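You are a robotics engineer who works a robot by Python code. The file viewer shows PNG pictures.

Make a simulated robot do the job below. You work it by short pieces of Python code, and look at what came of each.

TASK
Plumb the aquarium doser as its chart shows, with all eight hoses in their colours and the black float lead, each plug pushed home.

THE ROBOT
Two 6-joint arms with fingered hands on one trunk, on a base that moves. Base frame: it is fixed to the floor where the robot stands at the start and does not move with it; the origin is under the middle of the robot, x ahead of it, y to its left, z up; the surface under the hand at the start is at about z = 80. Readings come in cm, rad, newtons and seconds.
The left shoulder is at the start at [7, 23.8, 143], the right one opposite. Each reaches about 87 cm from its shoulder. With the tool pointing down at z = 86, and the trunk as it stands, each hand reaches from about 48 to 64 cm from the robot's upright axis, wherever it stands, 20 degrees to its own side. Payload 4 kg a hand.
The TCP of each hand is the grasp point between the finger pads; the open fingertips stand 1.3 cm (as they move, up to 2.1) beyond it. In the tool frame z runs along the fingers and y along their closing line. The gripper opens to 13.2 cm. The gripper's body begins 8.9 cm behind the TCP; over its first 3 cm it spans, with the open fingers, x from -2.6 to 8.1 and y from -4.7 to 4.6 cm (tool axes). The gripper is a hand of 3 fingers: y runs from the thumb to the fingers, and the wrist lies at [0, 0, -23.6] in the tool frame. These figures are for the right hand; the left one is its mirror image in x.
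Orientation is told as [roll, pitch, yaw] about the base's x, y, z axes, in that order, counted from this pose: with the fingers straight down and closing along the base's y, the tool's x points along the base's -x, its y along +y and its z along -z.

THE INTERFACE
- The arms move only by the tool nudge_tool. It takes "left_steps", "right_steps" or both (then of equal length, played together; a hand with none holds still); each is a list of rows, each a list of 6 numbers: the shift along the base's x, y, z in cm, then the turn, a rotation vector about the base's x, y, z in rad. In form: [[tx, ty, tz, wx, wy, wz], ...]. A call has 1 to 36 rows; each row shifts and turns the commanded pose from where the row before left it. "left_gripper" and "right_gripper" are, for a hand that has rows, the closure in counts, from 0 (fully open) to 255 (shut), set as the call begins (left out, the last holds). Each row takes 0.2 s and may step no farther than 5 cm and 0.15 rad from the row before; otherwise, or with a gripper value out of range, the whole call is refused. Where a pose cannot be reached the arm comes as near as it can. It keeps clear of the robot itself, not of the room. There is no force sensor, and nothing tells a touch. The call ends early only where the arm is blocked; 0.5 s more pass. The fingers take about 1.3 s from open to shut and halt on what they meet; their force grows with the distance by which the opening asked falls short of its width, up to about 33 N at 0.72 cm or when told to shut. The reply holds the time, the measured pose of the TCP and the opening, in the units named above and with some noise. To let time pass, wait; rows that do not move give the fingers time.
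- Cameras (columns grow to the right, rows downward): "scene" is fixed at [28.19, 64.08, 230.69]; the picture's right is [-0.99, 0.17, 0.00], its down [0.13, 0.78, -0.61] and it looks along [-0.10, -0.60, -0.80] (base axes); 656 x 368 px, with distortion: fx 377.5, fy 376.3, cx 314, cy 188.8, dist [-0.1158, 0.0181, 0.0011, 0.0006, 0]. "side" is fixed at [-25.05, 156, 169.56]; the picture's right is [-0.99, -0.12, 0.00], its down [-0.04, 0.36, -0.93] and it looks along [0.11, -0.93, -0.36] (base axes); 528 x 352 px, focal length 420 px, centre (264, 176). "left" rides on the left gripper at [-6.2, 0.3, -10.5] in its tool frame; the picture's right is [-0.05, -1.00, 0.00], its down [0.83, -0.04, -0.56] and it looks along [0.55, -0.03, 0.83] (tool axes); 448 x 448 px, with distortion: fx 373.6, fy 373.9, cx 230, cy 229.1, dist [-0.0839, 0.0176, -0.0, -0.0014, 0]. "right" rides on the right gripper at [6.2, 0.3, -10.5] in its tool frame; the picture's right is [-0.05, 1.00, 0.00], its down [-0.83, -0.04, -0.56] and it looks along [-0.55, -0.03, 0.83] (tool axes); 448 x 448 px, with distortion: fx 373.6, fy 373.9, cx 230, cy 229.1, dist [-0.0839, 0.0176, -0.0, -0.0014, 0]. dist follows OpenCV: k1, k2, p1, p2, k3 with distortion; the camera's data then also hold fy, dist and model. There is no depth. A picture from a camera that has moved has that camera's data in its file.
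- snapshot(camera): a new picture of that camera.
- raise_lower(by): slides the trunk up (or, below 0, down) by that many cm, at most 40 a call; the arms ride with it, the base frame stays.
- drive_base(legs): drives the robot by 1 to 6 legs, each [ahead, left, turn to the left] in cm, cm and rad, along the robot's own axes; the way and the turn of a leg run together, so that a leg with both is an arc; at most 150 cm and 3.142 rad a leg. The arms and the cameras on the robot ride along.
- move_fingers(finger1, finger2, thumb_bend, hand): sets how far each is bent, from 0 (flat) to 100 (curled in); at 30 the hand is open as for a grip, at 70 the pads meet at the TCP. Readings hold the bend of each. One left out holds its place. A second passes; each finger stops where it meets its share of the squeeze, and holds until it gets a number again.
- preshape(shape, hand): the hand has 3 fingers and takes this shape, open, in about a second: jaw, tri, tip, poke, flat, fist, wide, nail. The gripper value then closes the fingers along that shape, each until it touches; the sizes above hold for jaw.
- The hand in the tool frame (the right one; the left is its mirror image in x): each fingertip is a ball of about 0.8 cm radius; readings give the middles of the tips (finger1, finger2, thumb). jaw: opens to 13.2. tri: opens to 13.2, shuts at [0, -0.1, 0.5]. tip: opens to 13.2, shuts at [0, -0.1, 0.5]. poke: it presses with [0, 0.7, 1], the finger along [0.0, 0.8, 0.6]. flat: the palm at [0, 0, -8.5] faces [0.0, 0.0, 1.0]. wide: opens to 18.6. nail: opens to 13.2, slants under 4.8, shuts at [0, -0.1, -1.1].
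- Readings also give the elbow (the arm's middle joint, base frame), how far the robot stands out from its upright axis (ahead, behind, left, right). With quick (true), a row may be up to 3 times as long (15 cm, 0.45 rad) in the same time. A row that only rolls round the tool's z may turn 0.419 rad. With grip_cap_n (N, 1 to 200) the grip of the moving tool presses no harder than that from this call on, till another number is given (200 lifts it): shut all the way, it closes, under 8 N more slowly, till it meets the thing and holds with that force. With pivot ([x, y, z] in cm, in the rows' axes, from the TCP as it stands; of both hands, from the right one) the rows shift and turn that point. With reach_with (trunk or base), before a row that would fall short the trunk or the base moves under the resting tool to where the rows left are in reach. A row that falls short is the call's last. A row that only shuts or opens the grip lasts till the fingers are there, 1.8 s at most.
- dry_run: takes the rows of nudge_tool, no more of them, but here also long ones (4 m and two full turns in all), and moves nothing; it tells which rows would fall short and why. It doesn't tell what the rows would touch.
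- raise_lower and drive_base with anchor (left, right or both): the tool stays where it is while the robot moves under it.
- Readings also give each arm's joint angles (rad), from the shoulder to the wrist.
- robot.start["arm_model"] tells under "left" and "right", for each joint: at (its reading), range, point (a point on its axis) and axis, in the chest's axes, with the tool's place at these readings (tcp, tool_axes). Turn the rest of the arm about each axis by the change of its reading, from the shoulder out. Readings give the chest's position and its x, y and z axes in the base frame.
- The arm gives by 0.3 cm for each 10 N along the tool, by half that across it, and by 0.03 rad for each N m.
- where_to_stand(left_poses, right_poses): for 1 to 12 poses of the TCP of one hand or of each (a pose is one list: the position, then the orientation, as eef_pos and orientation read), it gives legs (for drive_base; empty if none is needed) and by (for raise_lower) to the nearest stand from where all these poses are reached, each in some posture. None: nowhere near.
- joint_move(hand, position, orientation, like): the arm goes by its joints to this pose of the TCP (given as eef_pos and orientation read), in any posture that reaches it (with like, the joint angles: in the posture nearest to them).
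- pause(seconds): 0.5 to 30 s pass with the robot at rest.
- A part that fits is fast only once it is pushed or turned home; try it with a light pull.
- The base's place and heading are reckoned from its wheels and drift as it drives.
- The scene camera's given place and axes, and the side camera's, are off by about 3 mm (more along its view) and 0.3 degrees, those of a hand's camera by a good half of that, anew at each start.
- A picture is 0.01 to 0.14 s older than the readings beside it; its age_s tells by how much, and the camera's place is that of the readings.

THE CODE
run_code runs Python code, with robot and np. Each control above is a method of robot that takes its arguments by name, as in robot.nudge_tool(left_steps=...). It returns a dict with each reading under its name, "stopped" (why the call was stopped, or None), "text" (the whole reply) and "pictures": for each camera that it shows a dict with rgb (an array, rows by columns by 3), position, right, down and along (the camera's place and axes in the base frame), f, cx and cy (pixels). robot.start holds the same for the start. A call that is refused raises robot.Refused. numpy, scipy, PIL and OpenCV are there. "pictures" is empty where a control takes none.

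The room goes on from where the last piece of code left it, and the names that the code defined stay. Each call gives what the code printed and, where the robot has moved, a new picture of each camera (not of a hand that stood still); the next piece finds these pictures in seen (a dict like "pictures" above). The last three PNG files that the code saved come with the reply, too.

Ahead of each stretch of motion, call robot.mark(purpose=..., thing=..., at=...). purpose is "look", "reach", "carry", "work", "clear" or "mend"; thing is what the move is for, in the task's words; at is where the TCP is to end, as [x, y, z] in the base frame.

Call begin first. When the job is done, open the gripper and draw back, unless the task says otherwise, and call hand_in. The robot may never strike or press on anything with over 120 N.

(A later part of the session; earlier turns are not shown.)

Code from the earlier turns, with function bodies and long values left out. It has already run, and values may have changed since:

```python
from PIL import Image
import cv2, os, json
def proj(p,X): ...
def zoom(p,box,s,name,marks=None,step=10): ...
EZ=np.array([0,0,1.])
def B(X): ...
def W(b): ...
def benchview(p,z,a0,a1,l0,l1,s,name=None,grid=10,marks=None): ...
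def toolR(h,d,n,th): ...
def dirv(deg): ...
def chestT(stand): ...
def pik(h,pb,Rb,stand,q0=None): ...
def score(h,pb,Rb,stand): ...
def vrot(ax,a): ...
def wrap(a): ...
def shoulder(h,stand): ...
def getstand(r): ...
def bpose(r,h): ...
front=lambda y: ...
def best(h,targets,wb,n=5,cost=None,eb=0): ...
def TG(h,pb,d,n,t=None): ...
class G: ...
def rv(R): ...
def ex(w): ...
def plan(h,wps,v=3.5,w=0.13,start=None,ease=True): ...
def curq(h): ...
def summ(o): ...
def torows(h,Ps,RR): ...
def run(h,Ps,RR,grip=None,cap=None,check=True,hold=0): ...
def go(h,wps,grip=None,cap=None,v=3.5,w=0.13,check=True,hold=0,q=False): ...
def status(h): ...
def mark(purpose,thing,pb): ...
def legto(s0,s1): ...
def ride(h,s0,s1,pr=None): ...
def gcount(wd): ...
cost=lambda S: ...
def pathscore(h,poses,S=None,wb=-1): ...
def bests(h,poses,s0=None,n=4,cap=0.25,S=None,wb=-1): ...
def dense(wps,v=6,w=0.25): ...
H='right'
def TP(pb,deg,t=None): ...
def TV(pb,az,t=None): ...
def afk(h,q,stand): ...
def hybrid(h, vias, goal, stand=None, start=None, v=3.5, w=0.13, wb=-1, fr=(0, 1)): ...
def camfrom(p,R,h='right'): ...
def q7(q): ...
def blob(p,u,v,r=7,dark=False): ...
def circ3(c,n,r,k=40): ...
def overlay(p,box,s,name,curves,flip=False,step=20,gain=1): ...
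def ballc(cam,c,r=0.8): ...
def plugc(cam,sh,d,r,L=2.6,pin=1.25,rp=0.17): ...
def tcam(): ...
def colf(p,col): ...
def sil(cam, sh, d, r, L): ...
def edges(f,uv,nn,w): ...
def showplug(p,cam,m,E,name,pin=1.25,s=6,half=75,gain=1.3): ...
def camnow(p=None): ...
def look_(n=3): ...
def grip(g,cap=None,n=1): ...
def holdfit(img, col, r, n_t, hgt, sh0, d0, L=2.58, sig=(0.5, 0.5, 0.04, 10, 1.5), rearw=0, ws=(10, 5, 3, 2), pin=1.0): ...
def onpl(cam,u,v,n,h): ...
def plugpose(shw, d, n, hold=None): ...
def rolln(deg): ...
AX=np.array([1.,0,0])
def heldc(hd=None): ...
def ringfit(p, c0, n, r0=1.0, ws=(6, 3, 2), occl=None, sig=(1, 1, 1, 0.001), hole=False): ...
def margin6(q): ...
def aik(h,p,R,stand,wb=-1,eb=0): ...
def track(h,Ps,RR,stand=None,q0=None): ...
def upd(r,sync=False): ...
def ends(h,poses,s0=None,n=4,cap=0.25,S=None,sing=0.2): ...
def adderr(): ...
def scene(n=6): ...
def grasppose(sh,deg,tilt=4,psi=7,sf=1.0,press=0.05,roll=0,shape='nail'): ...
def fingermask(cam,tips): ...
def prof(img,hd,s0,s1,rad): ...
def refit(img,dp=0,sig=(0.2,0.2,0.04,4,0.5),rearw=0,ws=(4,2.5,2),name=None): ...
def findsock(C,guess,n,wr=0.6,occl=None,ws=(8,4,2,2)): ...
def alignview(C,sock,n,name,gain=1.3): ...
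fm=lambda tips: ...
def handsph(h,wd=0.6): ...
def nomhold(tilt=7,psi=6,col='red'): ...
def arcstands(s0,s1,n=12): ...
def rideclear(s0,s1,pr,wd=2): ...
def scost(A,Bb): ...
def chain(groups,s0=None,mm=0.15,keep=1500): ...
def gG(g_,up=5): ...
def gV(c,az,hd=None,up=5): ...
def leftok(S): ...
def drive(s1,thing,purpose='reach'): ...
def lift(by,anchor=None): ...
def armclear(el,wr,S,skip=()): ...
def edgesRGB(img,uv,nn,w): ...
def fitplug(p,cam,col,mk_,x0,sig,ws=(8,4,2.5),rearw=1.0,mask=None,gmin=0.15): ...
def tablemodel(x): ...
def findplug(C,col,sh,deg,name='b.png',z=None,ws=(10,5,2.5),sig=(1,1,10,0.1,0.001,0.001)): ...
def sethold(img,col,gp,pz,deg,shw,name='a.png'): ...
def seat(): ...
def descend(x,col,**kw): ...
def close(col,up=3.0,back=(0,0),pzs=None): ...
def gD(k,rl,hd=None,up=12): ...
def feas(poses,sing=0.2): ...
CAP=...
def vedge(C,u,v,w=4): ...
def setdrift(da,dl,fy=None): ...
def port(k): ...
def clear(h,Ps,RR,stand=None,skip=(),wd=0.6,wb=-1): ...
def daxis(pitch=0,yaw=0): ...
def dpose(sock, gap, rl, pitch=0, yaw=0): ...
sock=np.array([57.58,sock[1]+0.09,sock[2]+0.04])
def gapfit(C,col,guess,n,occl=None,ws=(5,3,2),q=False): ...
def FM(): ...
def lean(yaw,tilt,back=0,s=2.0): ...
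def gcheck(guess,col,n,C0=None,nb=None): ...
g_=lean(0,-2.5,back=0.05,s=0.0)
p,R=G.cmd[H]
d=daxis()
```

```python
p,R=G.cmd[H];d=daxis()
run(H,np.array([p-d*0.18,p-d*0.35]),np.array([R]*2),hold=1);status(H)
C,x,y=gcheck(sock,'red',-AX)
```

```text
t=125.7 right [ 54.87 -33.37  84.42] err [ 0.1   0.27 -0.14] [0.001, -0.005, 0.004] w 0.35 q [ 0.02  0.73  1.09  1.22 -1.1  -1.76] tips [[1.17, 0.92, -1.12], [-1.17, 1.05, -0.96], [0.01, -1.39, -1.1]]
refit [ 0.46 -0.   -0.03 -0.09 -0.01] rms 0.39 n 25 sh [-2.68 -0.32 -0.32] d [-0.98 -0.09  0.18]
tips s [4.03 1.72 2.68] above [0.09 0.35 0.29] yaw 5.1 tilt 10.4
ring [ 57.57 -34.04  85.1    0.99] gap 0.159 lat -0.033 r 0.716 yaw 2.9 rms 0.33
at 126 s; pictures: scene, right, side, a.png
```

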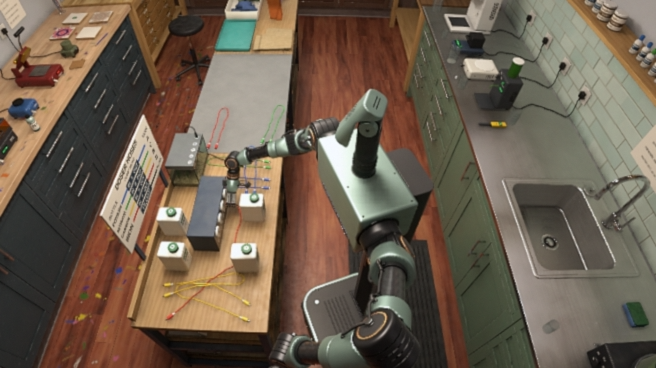

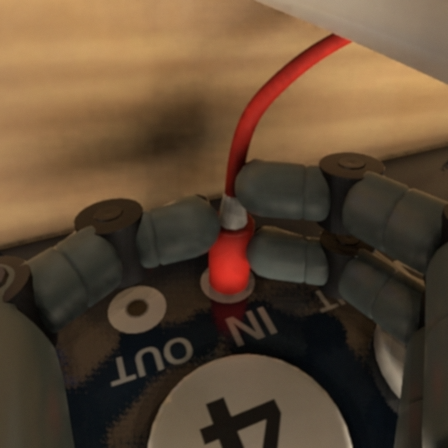

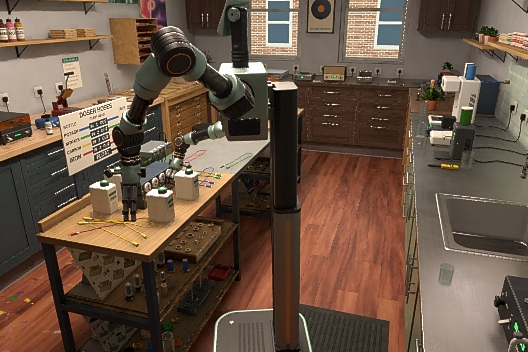

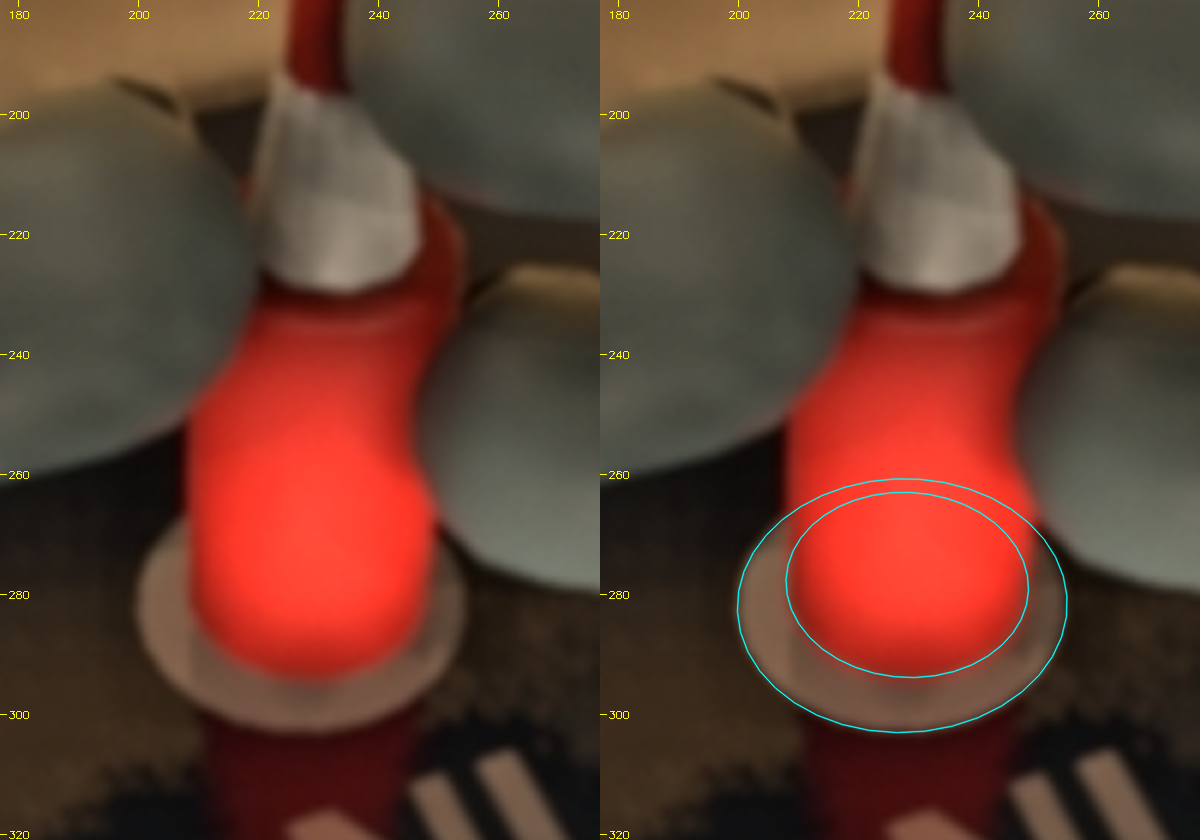

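```python
p,R=G.cmd[H];d=daxis()
run(H,np.array([p,p+d*0.3,p+d*0.55,p+d*0.7]),np.array([R]*4),grip=255,cap=20,hold=1);status(H)
C,x,y=gcheck(sock,'red',-AX)
```

```text
t=126.7 right [ 54.95 -33.57  84.26] err [-0.52  0.09 -0.3 ] [-0.001, 0.006, 0.002] w 0.22 q [ 0.05  0.71  1.05  1.21 -1.12 -1.78] tips [[1.25, 0.79, -1.11], [-1.17, 1.05, -0.96], [0.02, -1.2, -1.08]]
refit [0.08 0.19 0.03 3.53 0.08] rms 0.34 n 23 sh [-2.78 -0.14 -0.33] d [-0.98 -0.03  0.18]
tips s [4.13 1.73 2.86] above [0.04 0.32 0.24] yaw 1.6 tilt 10.3
ring [ 58.36 -33.84  85.2    1.  ] gap 0.158 lat 0.005 r 0.714 yaw -0.9 rms 0.31
at 127 s; pictures: scene, side, a.png
```

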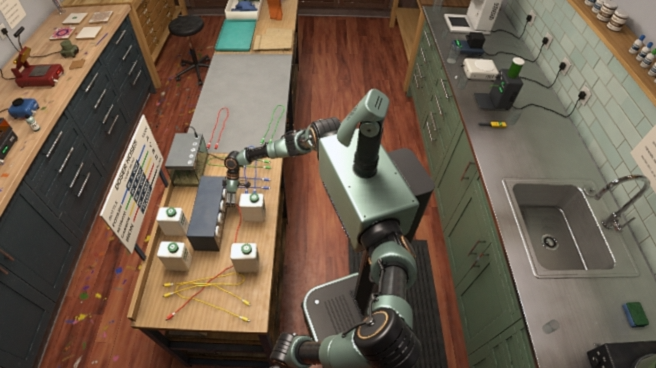

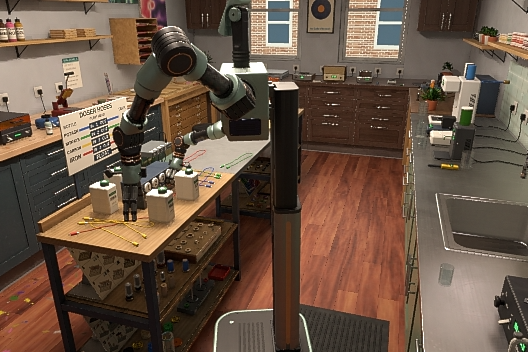

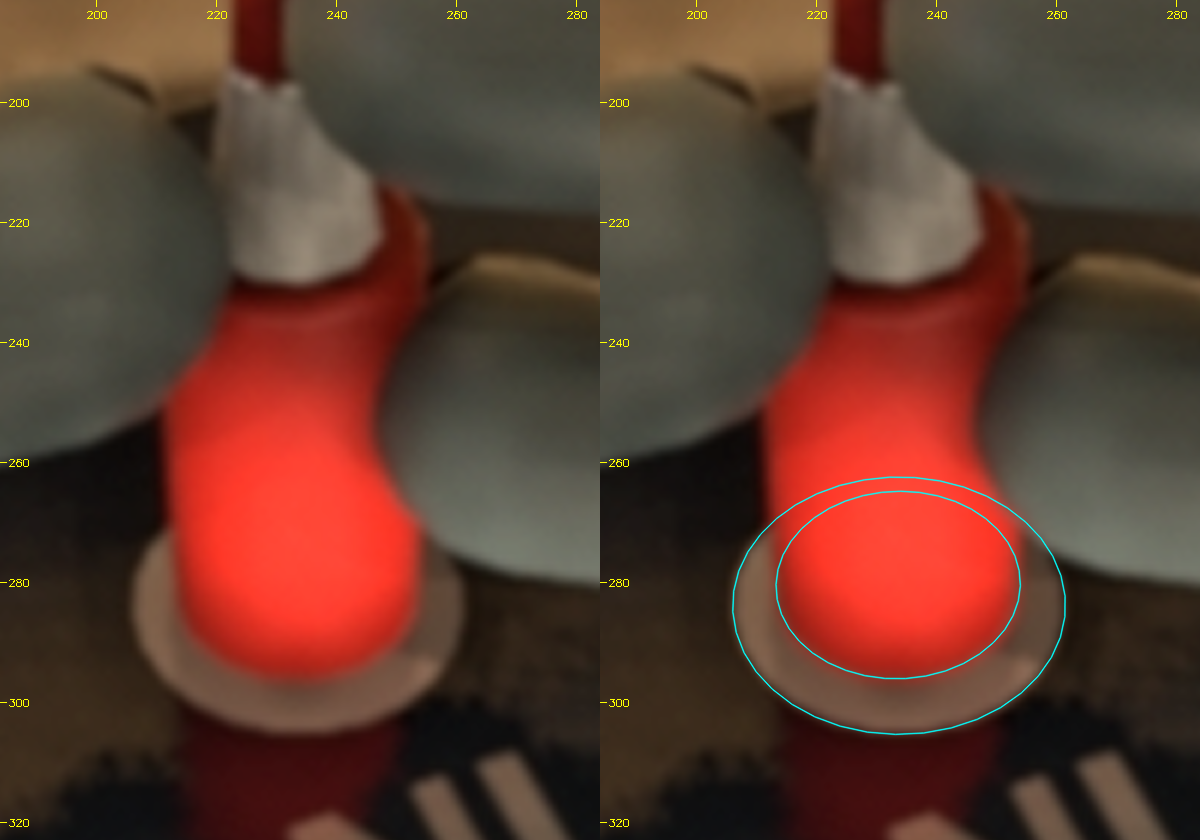

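```python
p,R=G.cmd[H];n_=rolln(-22)
go(H,[(p+n_*0.2,R)],v=0.15,hold=1)
C,x,y=gcheck(sock,'red',-AX)
```

```text
t=127.6 right [ 55.04 -33.54  84.35] err [-0.43  0.19 -0.4 ] [-0.002, 0.006, 0.001] w 0.17 q [ 0.04  0.72  1.06  1.21 -1.12 -1.77] tips [[1.25, 0.79, -1.11], [-1.17, 1.05, -0.96], [0.02, -1.2, -1.08]]
refit [-0.08 -0.03 -0.01 -0.15 -0.02] rms 0.34 n 24 sh [-2.7  -0.17 -0.34] d [-0.98 -0.03  0.18]
tips s [4.06 1.66 2.78] above [0.05 0.33 0.25] yaw 1.7 tilt 10.3
ring [ 58.28 -33.94  85.33   0.99] gap 0.102 lat 0.002 r 0.718 yaw -0.4 rms 0.31
at 128 s; pictures: scene, side, a.png
```

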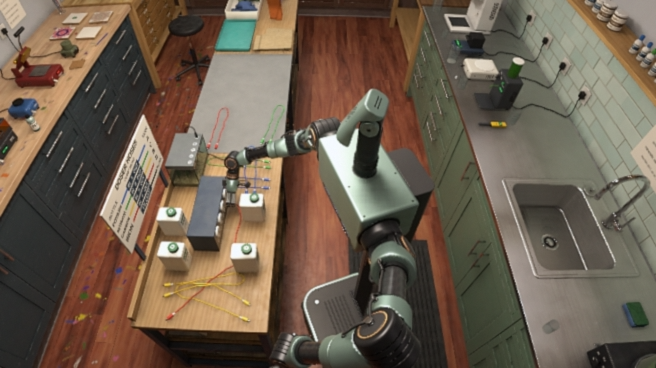

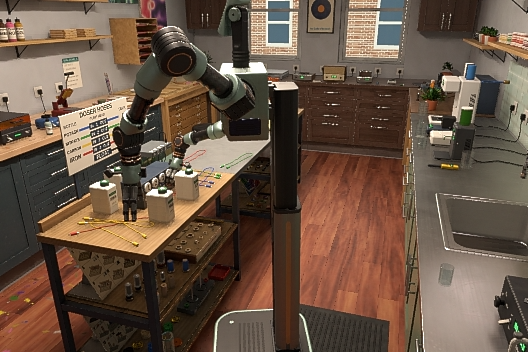

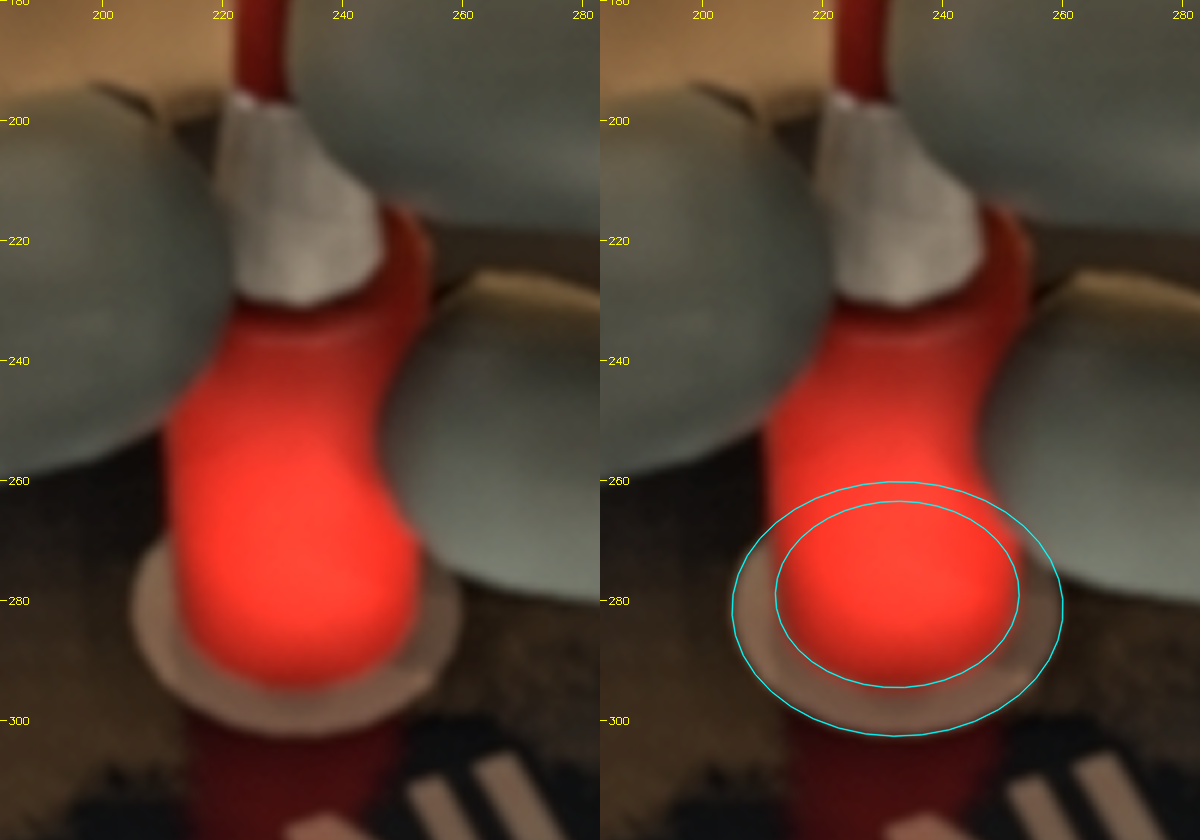

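```python
S=scene(8)
im=benchview(S,80.7,33,95,-20,35,14,'a.png')
print(getstand(G.r), G.cmd['left'][0])
```

```text
[ -4.12  -1.53 143.23   0.33] [ 23.9   45.56 111.96]
at 128 s; pictures: a.png
```

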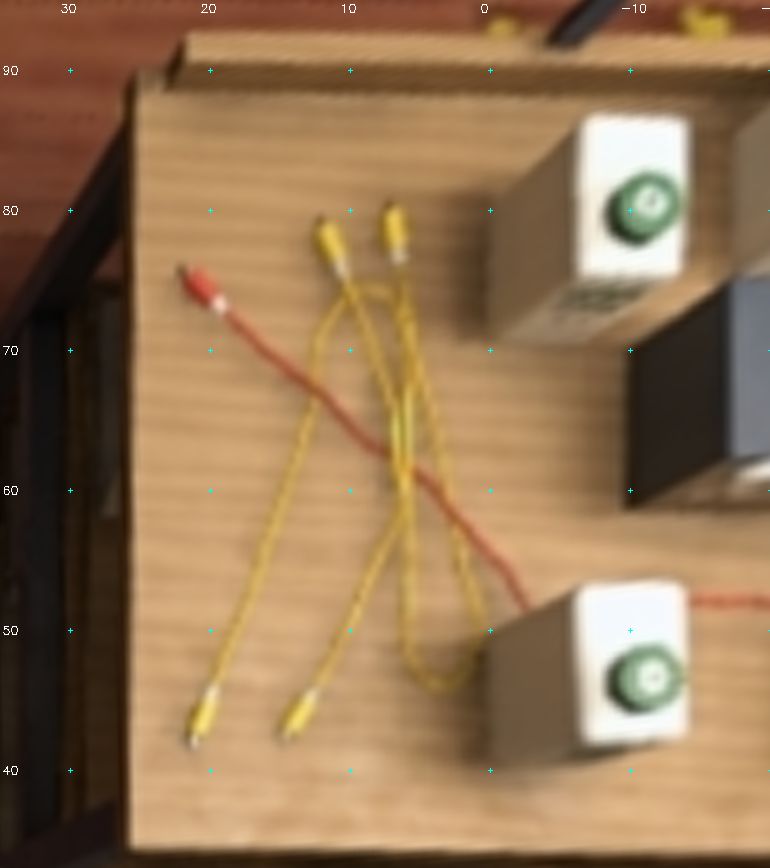

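```python
zoom(S['rgb'],(155,270,265,330),10,'a.png')
shR=np.array([75.3,21.3,80.725])+G.dr
gR=grasppose(shR,47,7,6,1.0,0.15)
cap=CAP['IRON']+G.dr
for az in (90,120,150,180,210,240):
    print(az,chain([gG(gR),gV(cap,az)]))
```

```text
no stand, best -0.1
90 ([([0.0, 3.0, 128.0, 0.7], 0.19), ([-14.0, -12.0, 128.0, 0.5], -0.1)], 115.52656747591396)
120 ([([2.0, 9.0, 131.0, 0.6], 0.27), ([2.0, 9.0, 143.0, 0.6], 0.19)], 82.10983336189523)
150 ([([2.0, 9.0, 143.0, 1.0], 0.18), ([-8.0, -3.0, 143.0, 0.7], 0.2)], 91.63710707862734)
180 ([([2.0, 15.0, 137.0, 0.6], 0.16), ([-10.0, 3.0, 137.0, 0.2], 0.29)], 98.19510323153531)
210 ([([2.0, 9.0, 143.0, 1.0], 0.18), ([-14.0, -6.0, 143.0, 0.4], 0.3)], 102.07627502781025)
240 ([([2.0, 15.0, 134.0, 0.6], 0.31), ([-14.0, 9.0, 134.0, 0.1], 0.28)], 99.6541687943359)
at 128 s; pictures: a.png
```

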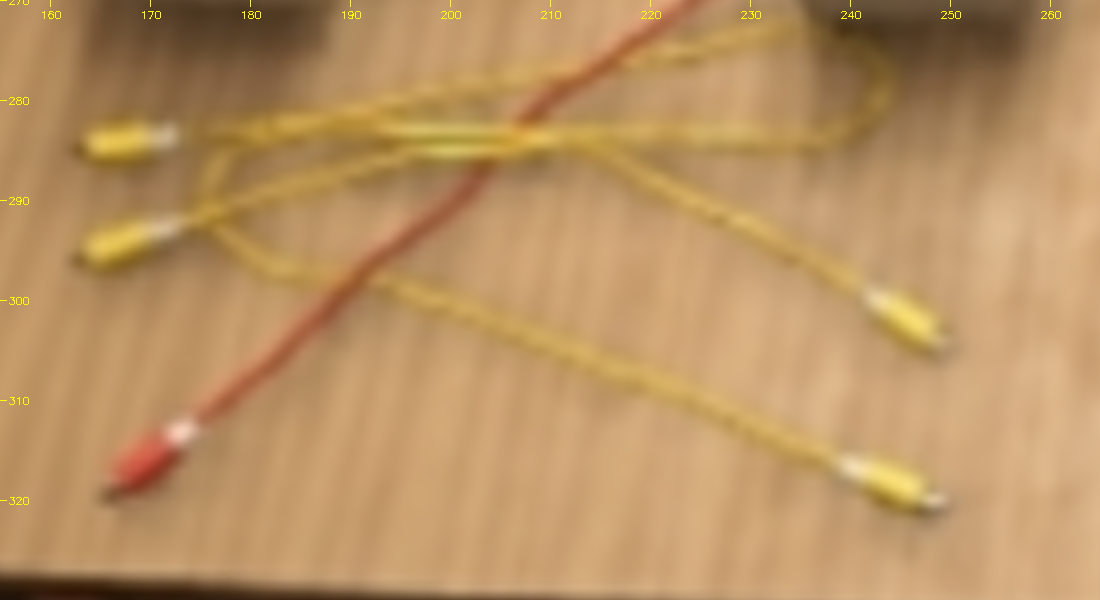

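```python
p,R=G.cmd[H];d=daxis();up=-R[:,2]
p1=p-d*0.35;pA=p1+up*3.0
Ps=np.array([p-d*0.1,p1,p1+up*0.5,p1+up*1.6,pA]);RR=np.array([R]*5)
print(clear(H,Ps,RR,wd=2.2))
mark('clear','red hose plug in doser IN 4',p1+up*22)
run(H,Ps,RR,grip=gcount(2.2),cap=200);status(H)
C=look_(6)
x,y=gapfit(C,'red',np.array([57.48,-34.05,85.25]),-AX,occl=FM(),q=True);x,y=gapfit(C,'red',x[:3],-AX,occl=FM())
c=proj(C,W(x[:3])).round();overlay(C,np.array([c[0]-70,c[1]-100,c[0]+70,c[1]+40]),6,'a.png',[],gain=1.4)
```

```text
{'doser': (0.6, 0, 1), 'FR': (2.1, 1, 27), 'table': (3.8, 0, 16), 'cFR': (3.9, 1, 27), 'heads': (-0.09, 0, 5)}
t=129.0 right [ 54.8  -34.66  87.37] err [ 0.11  0.18 -0.13] [-0.002, -0.003, 0.001] w 2.25 q [-0.04  0.81  1.19  1.29 -1.12 -1.7 ] tips [[1.18, 1.82, -1.06], [-1.17, 1.86, -1.13], [-0.04, -1.91, -1.07]]
ring [ 57.48 -33.98  85.35   0.97] gap 0.066 lat 0.000 r 0.717 yaw 1.9 rms 0.33
at 129 s; pictures: scene, right, side, a.png
```

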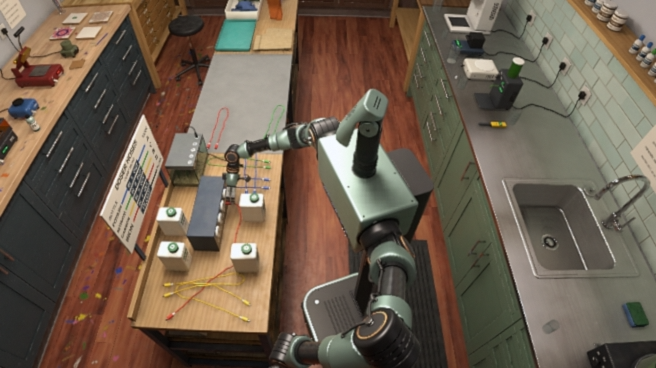

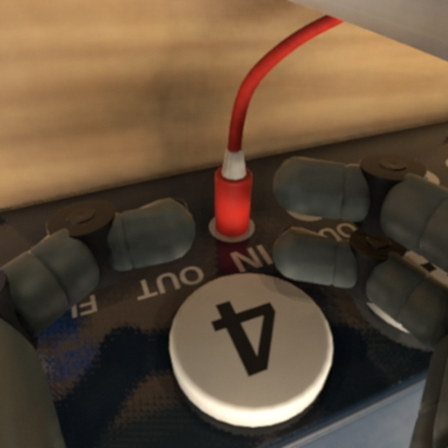

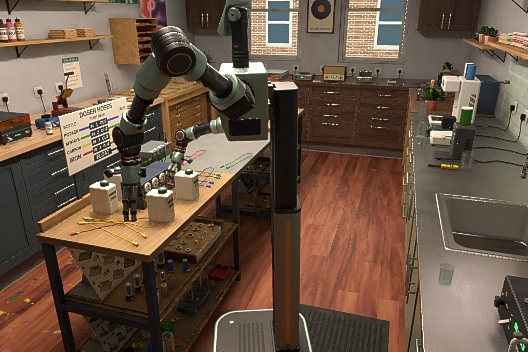

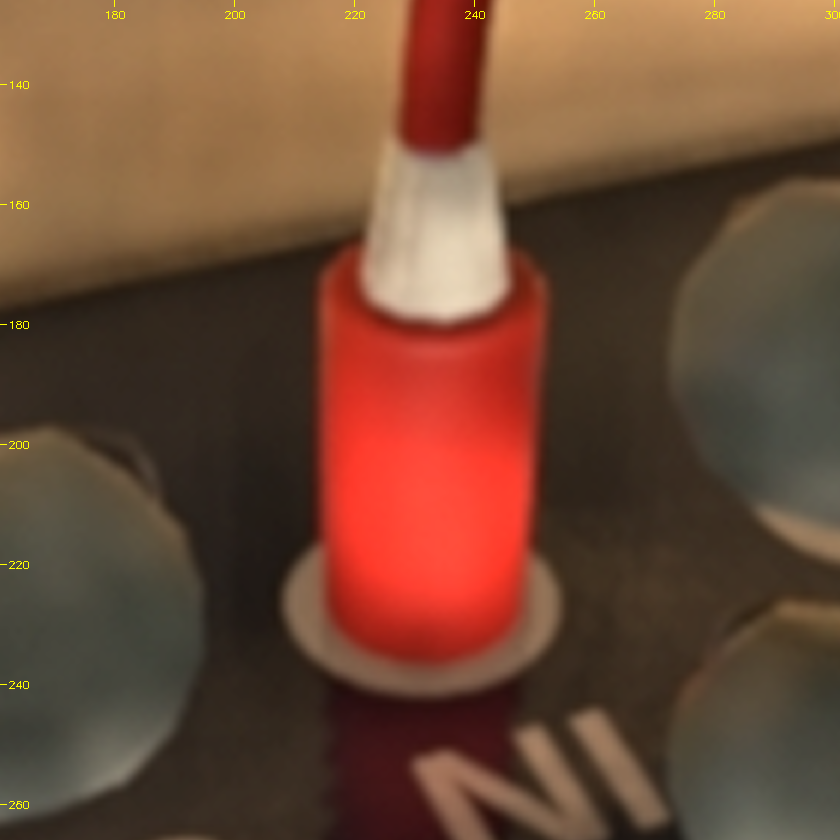

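```python
gY1L=grasppose(np.array([79.2,11.8,80.725])+G.dr,20,7,6,1.0,0.15)
gY2R=grasppose(np.array([42.8,14.6,80.725])+G.dr,143,7,6,1.0,0.15)
gY1R=grasppose(np.array([80.2,6.9,80.725])+G.dr,5,7,6,1.0,0.15)
gY2L=grasppose(np.array([42.6,21,80.725])+G.dr,160,7,6,1.0,0.15)
gC=grasppose(np.array([55,-1,80.725])+G.dr,55,0,0,1.0,0.15)
for nm,g in (('R',[gG(gR)]),('R+Y1L',[gG(gR)+gG(gY1L)]),('Y2R',[gG(gY2R)]),('Y1R',[gG(gY1R)]),('Y2L',[gG(gY2L)]),('cord',[gG(gC,25)]),('R+cord',[gG(gR)+gG(gC,25)])):
    print(nm,chain(g))
```

```text
R ([([2.0, 15.0, 143.0, 1.0], 0.27)], 51.104746017278615)
R+Y1L ([([2.0, 9.0, 131.0, 0.6], 0.27)], 55.48982016301673)
Y2R ([([-8.0, 3.0, 143.0, 0.5], 0.3)], 24.626600603393655)
Y1R ([([2.0, 9.0, 131.0, 0.6], 0.29)], 54.36630991045784)
Y2L ([([-8.0, 3.0, 143.0, 0.6], 0.28)], 29.052923068203416)
cord ([([-2.0, 6.0, 143.0, 0.6], 0.27)], 30.451800991811357)
no stand, best 0.06443459802670493
R+cord ([([2.0, 9.0, 131.0, 0.5], 0.06)], 61.03091795223136)
at 129 s; pictures: none, as the robot has not moved
```

```python
p,R=G.cmd[H];up=-R[:,2]
goal=(np.array([54,-10,103.]),toolR(H,dirv(50),EZ,np.radians(5)))
Ps,RR=plan(H,[(p+up*5+[-0.2,0,0],R),(np.array([53.6,-37.5,98.5]),ex(AX*0.1*-1)@R),(np.array([53.6,-29,102.5]),toolR(H,dirv(15),EZ,np.radians(6))),goal],v=4,w=0.13)
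print(summ(track(H,Ps,RR)),clear(H,Ps,RR,wd=2.2))
```

```text
rows 12 minmargin -0.00@11 maxstep 0.33 endq [ 0.31  0.16  1.8   0.22 -2.01 -2.05] elbowz 114 {'doser': (1.7, 0, 1), 'FR': (2.2, 0, 8), 'heads': (0.78, 0, 1)}
at 129 s; pictures: none, as the robot has not moved
```

```python
s0=getstand(G.r)
for pb in ([54,-10,103],[54,-16,103],[52,-20,103]):
  for hd_,t in ((50,5),(50,20),(40,15),(30,15),(30,5)):
    q,m,el,wr=aik(H,np.array(pb,float),toolR(H,dirv(hd_),EZ,np.radians(t)),s0,-1);print(pb,hd_,t,np.round(q,2),round(float(m),2))
for s1 in ([2,9,143,0.6],[2,15,143,1.0]):
  pr=(np.array([52,-20,103.]),toolR(H,dirv(35),EZ,np.radians(15)))
  print(ride(H,s0,np.array(s1,float),pr)[0],rideclear(s0,np.array(s1,float),pr))
```

```text
[54, -10, 103] 50 5 [ 0.31  0.16  1.8   0.22 -2.01 -2.05] -0.0
[54, -10, 103] 50 20 [ 0.13  0.33  1.96  0.51 -1.72 -1.93] 0.28
[54, -10, 103] 40 15 [ 0.18  0.24  1.94  0.34 -1.83 -1.81] 0.17
[54, -10, 103] 30 15 [ 0.17  0.2   1.95  0.25 -1.84 -1.66] 0.17
[54, -10, 103] 30 5 [ 0.3   0.14  1.82  0.17 -2.01 -1.71] -0.0
[54, -16, 103] 50 5 [ 0.24  0.39  1.84  0.47 -1.96 -1.98] 0.05
[54, -16, 103] 50 20 [ 0.04  0.62  1.97  0.76 -1.57 -1.85] 0.43
[54, -16, 103] 40 15 [ 0.1   0.51  1.96  0.6  -1.73 -1.72] 0.28
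[54, -16, 103] 30 15 [ 0.09  0.47  1.98  0.52 -1.75 -1.56] 0.26
[54, -16, 103] 30 5 [ 0.23  0.37  1.86  0.41 -1.96 -1.64] 0.04
[52, -20, 103] 50 5 [ 0.12  0.58  1.92  0.66 -1.88 -1.89] 0.12
[52, -20, 103] 50 20 [-0.13  0.89  2.02  0.95 -1.37 -1.76] 0.49
[52, -20, 103] 40 15 [-0.04  0.76  2.03  0.8  -1.58 -1.61] 0.43
[52, -20, 103] 30 15 [-0.05  0.72  2.05  0.72 -1.61 -1.44] 0.4
[52, -20, 103] 30 5 [ 0.12  0.56  1.94  0.61 -1.89 -1.55] 0.12
[ 61.     5.88 102.95] ({}, 'base front 30.5', 'left hand', array([ 16.71,  61.79, 111.91]))
[ 57.56  35.1  102.95] ({}, 'base front 30.5', 'left hand', array([ -5.01,  69.35, 111.91]))
at 129 s; pictures: none, as the robot has not moved
```

```python
s1=np.array([2,9,143.2,0.6]);s0=getstand(G.r)
tgt=(np.array([58,1,104.]),toolR(H,dirv(50),EZ,np.radians(12)))
goal=ride(H,s1,s0,tgt);print(goal[0])
p,R=G.cmd[H];up=-R[:,2]
Ps,RR=plan(H,[(p+up*5+[-0.2,0,0],R),(np.array([53.4,-37.3,98.5]),ex(AX*-0.1)@R),(np.array([51.8,-32,103]),toolR(H,dirv(20),EZ,np.radians(11))),goal],v=4,w=0.13)
o=track(H,Ps,RR);print(summ(o),clear(H,Ps,RR,wd=2.2),rideclear(s0,s1,goal))
if min(x[1] for x in o)>0.05:
    mark('clear','red hose plug in doser IN 4',goal[0])
    run(H,Ps,RR);status(H)
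    drive(s1,'red hose, free plug')
    C=look_(4);Image.fromarray(cv2.resize(C['rgb'],None,fx=2,fy=2,interpolation=cv2.INTER_CUBIC)).save('a.png')
```

```text
[ 47.83 -23.92 103.85]
rows 10 minmargin -1.00@4 maxstep 0.27 endq [-0.73  1.98  2.15  1.18 -0.59 -0.86] elbowz 123 {'doser': (1.7, 0, 1), 'FR': (2.3, 0, 8), 'heads': (0.74, 0, 1)} ({}, 'base front 30.5', 'left hand', array([ 16.71,  61.79, 112.11]))
at 129 s; pictures: none, as the robot has not moved
```

```python
p,R=G.cmd[H];up=-R[:,2]
goal=(np.array([54,-11,103.]),toolR(H,dirv(48),EZ,np.radians(20)))
Ps,RR=plan(H,[(p+up*5+[-0.2,0,0],R),(np.array([53.8,-37.3,98.5]),ex(AX*-0.1)@R),(np.array([54,-29,102.5]),toolR(H,dirv(18),EZ,np.radians(12))),goal],v=4,w=0.13)
o=track(H,Ps,RR);print(summ(o),clear(H,Ps,RR,wd=2.2))
if min(x[1] for x in o)>0.05:
    mark('reach','red hose, free plug',goal[0])
    run(H,Ps,RR);status(H)
    C=look_(6);Image.fromarray(cv2.resize(C['rgb'],None,fx=2,fy=2,interpolation=cv2.INTER_CUBIC)).save('a.png')
    benchview(C,80.4,45,85,-8,28,24,'b.png')
```

```text
rows 12 minmargin 0.30@11 maxstep 0.28 endq [ 0.11  0.37  1.97  0.53 -1.7  -1.88] elbowz 114 {'doser': (1.8, 0, 1), 'FR': (2.2, 0, 8), 'heads': (0.81, 0, 1)}
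t=132.0 right [ 53.85 -10.82 102.92] err [-0.15  0.18 -0.08] [0.001, 0.0, -0.001] w 2.25 q [ 0.11  0.35  1.97  0.51 -1.71 -1.89] tips [[1.18, 1.82, -1.06], [-1.17, 1.86, -1.13], [-0.04, -1.91, -1.07]]
at 132 s; pictures: scene, right, side, a.png, b.png
```

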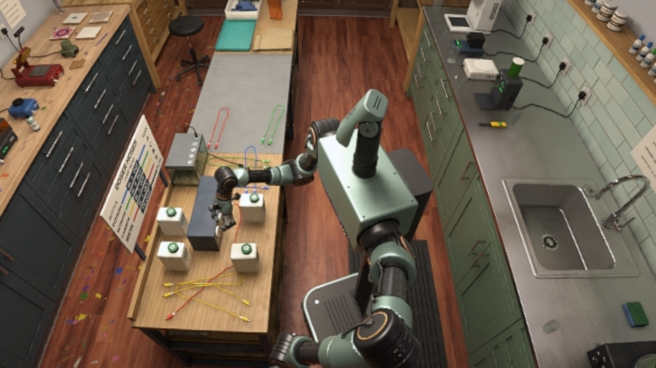

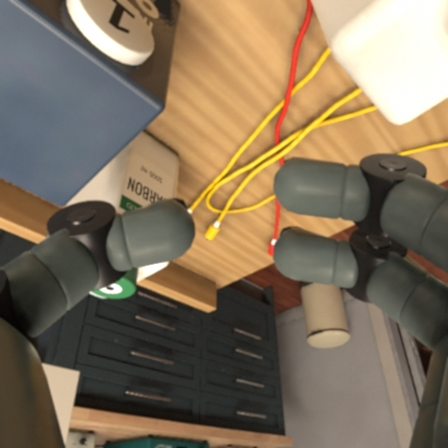

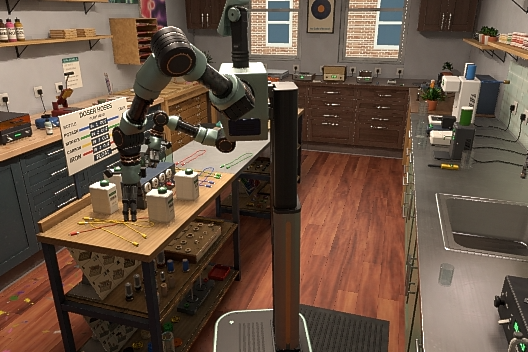

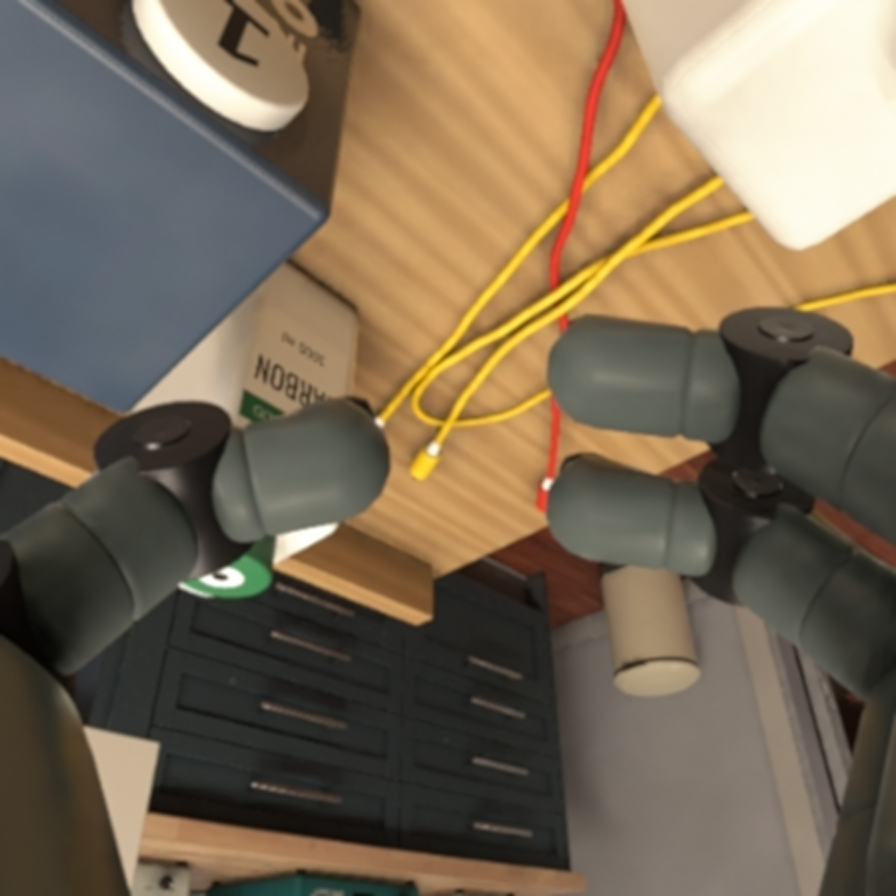

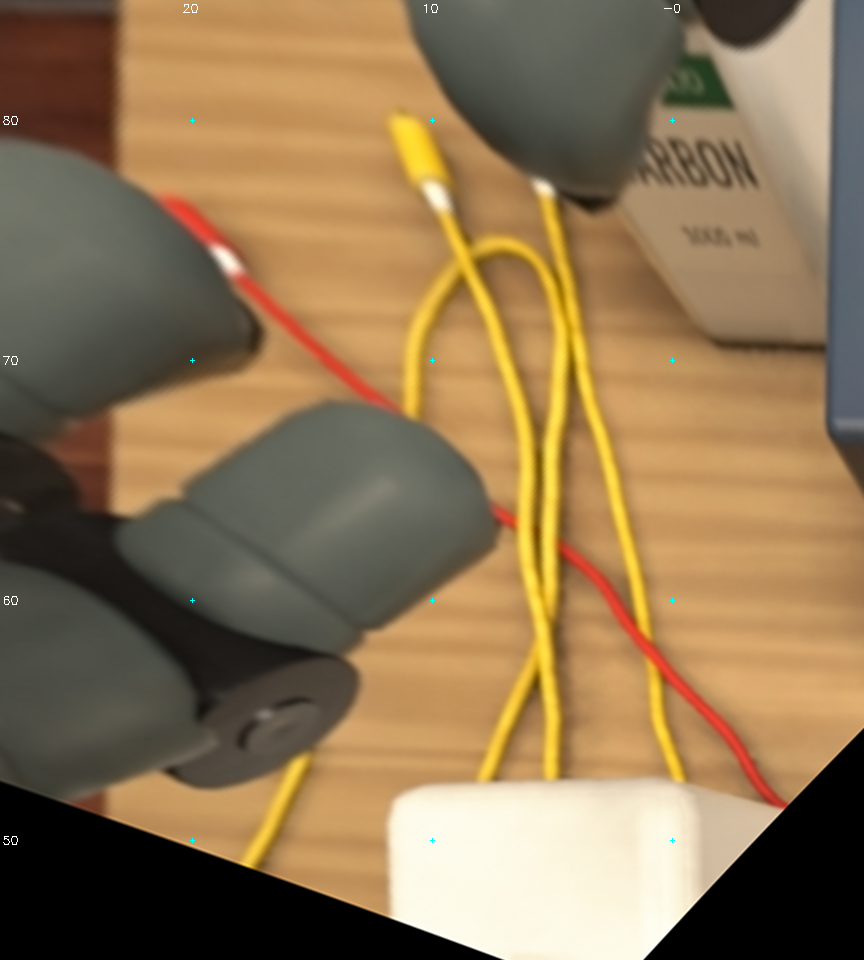

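```python
def cordpose(P,deg,tilt=0,roll=0):
    R=ex(dirv(deg)*np.radians(roll))@toolR(H,dirv(deg),EZ,np.radians(tilt))
    return np.array([P[0],P[1],80.8])-R@[0,0,0.5],R
s0=getstand(G.r)
for deg,t,rl in ((50,0,0),(50,0,25),(50,-20,10),(230,0,0),(230,0,-10),(210,0,-10),(70,0,20)):
    g=cordpose([54.5,-2.3],deg,t,rl);q,m,el,wr=aik(H,g[0],g[1],s0,-1)
    print(deg,t,rl,np.round(q,2),round(float(m),2),clear(H,[g[0]],[g[1]],wd=0.6,skip=('table',)),chain([gG(g,15)]))
for deg in (0,30,150,180,210):
    g=grasppose([39 if deg>90 else 50,-17,80.725],deg,7,6,1.0,0.15)
    print(deg,clear(H,[g[0]],[g[1]],wd=2.2,skip=('table',)),chain([gG(g,15)]))
```

```text
50 0 0 [ 0.43 -0.07  0.93 -0.07 -1.35 -2.07] 0.29 {'FL': (-1.5, 0, 27), 'cFL': (3.1, 0, 27)} ([([-4.0, -3.0, 143.0, 0.3], 0.19)], 6.487653117667133)
50 0 25 [ 0.82  0.08  0.19  0.43 -1.28 -2.36] -1.0 {'FL': (1.1, 0, 8), 'doser': (1.6, 0, 28), 'heads': (2.11, 0, 27)} ([([0.0, 3.0, 143.0, 0.6], 0.28)], 29.09384364536392)
50 -20 10 [ 0.86 -0.07  0.19 -0.06 -1.43 -2.06] -1.0 {'FL': (1.6, 0, 4)} ([([-2.0, 9.0, 143.0, 0.8], 0.26)], 40.21170215029971)
230 0 0 [ 0.43 -0.07  0.93 -0.07 -1.35  1.08] 0.29 {'FL': (0.5, 0, 24)} ([([-4.0, -3.0, 143.0, 0.3], 0.19)], 6.487653117667133)
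230 0 -10 [ 0.53 -0.    0.76  0.15 -1.37  1.  ] 0.12 {'FL': (1.1, 0, 18), 'doser': (3.9, 0, 9)} ([([-2.0, 6.0, 143.0, 0.6], 0.31)], 29.264684677124023)
210 0 -10 [ 0.46  0.01  0.87  0.18 -1.35  1.34] 0.23 {'FL': (1.7, 0, 31), 'doser': (3.2, 0, 9)} ([([-6.0, -3.0, 143.0, 0.4], 0.17)], 23.808342363935477)
70 0 20 [ 0.84  0.02  0.19  0.24 -1.3  -2.57] -1.0 {'FL': (0.5, 0, 8), 'doser': (1.0, 0, 27), 'heads': (1.31, 0, 27)} ([([0.0, 3.0, 143.0, 0.7], 0.29)], 32.92296045650005)
0 {'FL': (2.3, 0, 9), 'FR': (2.7, 0, 18)} ([([-4.0, 0.0, 143.0, 0.3], 0.27)], 3.339220211451861)
30 {'FR': (2.3, 0, 27), 'FL': (3.9, 0, 9)} ([([-4.0, 0.0, 143.0, 0.3], 0.32)], 2.202296257019043)
150 {'FR': (1.9, 0, 8), 'FL': (3.6, 0, 18)} ([([-4.0, 0.0, 143.0, 0.4], 0.29)], 18.79409539544912)
180 {'FL': (1.8, 0, 18), 'FR': (3.1, 0, 9)} ([([-2.0, 3.0, 143.0, 0.4], 0.28)], 21.489769045827895)
210 {'FL': (1.4, 0, 27), 'cFL': (3.9, 0, 24)} ([([-4.0, 0.0, 149.0, 0.3], 0.18)], 22.746162722907762)
at 132 s; pictures: none, as the robot has not moved
```

```python
g=cordpose([54.5,-2.3],228,0,-5);pre=(g[0]+[0.5,0,16.5],g[1])
Ps,RR=hybrid(H,[[55,-6,101.5]],pre,w=0.145)
o=track(H,Ps,RR);print(summ(o),clear(H,Ps,RR,wd=4))
mark('reach','red hose, to draw it out from under the yellow hoses',g[0])
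r=robot.preshape(shape='tip',hand='right');upd(r);print(r['right_fingertips'])
run(H,Ps,RR,grip=gcount(2.2));status(H)
C=look_(4);Image.fromarray(cv2.resize(C['rgb'],None,fx=2,fy=2,interpolation=cv2.INTER_CUBIC)).save('a.png')
benchview(C,80.3,44,68,-14,12,32,'b.png',grid=2)
```

```text
rows 23 minmargin 0.10@22 maxstep 0.14 endq [ 0.44 -0.05  1.44  0.04 -1.9   1.1 ] elbowz 113 {}
[[1.13, 7.01, 0.6], [-1.17, 6.92, 0.57], [-0.03, -7.37, 0.48]]
t=138.7 right [54.95 -2.02 97.58] err [-0.09  0.31 -0.22] [-0.0, 0.003, 0.002] w 2.21 q [ 0.45 -0.06  1.43  0.03 -1.9   1.1 ] tips [[1.19, 1.92, 0.52], [-1.19, 1.87, 0.55], [0.02, -1.97, 0.38]]
at 139 s; pictures: scene, right, side, a.png, b.png
```

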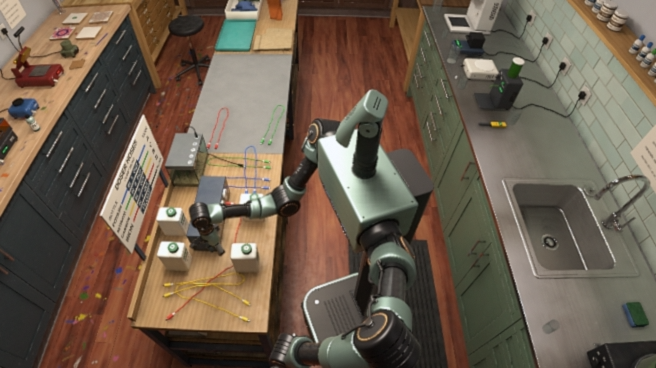

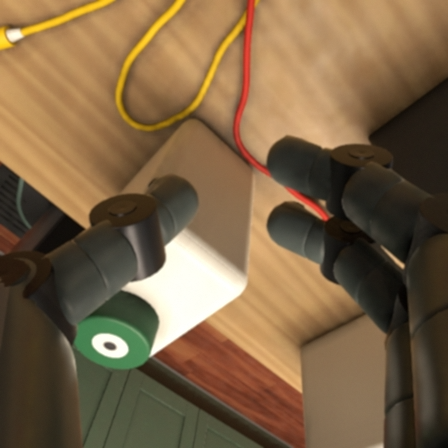

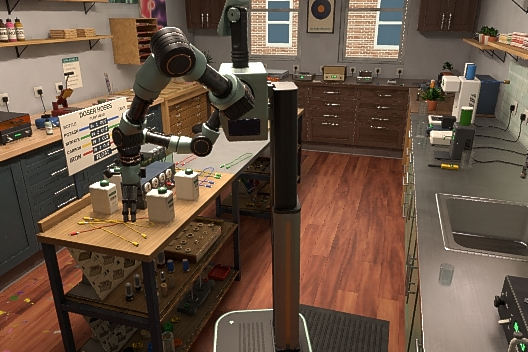

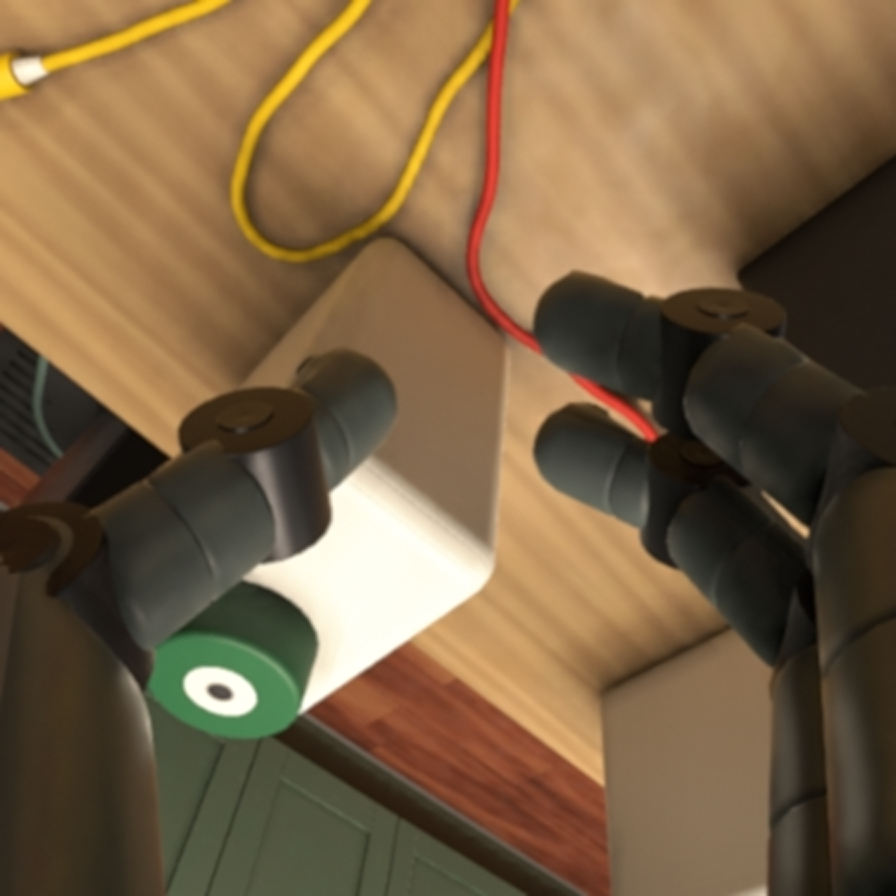

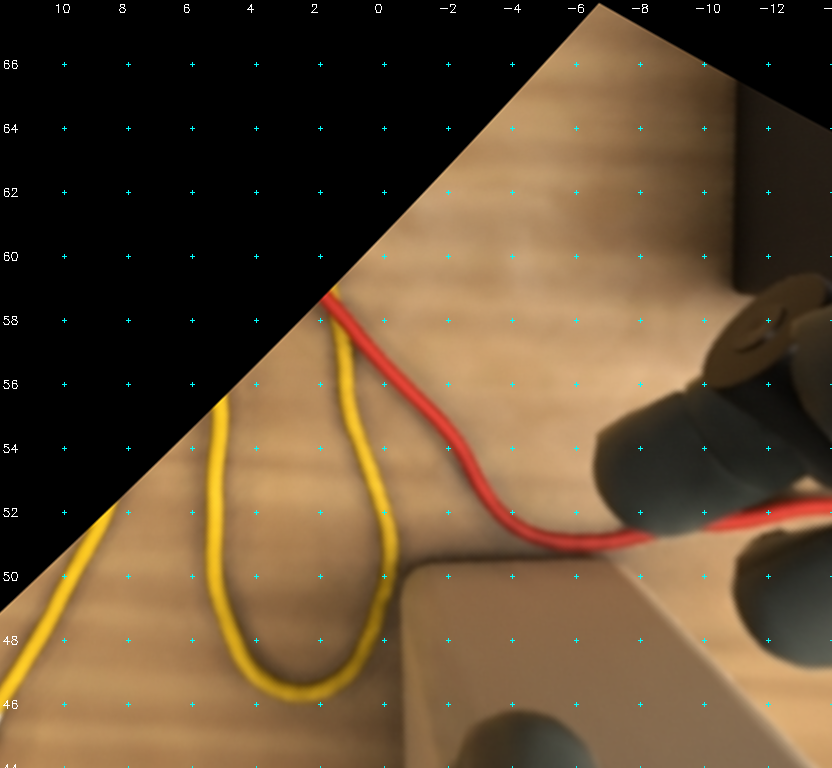

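```python
P=np.array([55.0,-1.6])-0.15*np.array([-0.62,0.79])
g=cordpose(P,218,2,-3);g=(g[0]+[0.05,-0.15,0.1],g[1])
Ps,RR=plan(H,[(g[0]+[0.3,0,8],g[1]),(g[0]+[0,0,2.5],g[1])],v=3.2)
print(summ(track(H,Ps,RR)),clear(H,Ps,RR,wd=0.6))
run(H,Ps,RR,grip=gcount(1.5));status(H)
C=look_(4)
T=np.array(G.r['right_fingertips']);pp,Rr=g
marks=[B(W(pp+G.off+Rr@t)) for t in T];print(np.round(marks,2))
benchview(C,80.3,48,62,-8,6,56,'b.png',grid=2,marks=marks)
```

```text
rows 6 minmargin 0.15@0 maxstep 0.11 endq [ 0.48 -0.06  0.94 -0.01 -1.45  1.27] elbowz 115 {'FL': (2.5, 5, 21)}
t=141.1 right [55.18 -1.73 83.79] err [ 0.    0.15 -0.11] [-0.001, 0.007, 0.001] w 1.54 q [ 0.48 -0.06  0.93 -0.01 -1.45  1.27] tips [[1.21, 1.55, 0.54], [-1.2, 1.63, 0.51], [0.02, -1.6, 0.44]]
[[57.14 -2.21 80.64]
 [55.3  -3.76 80.75]
 [54.27 -0.47 80.95]]
at 141 s; pictures: scene, right, side, b.png
```

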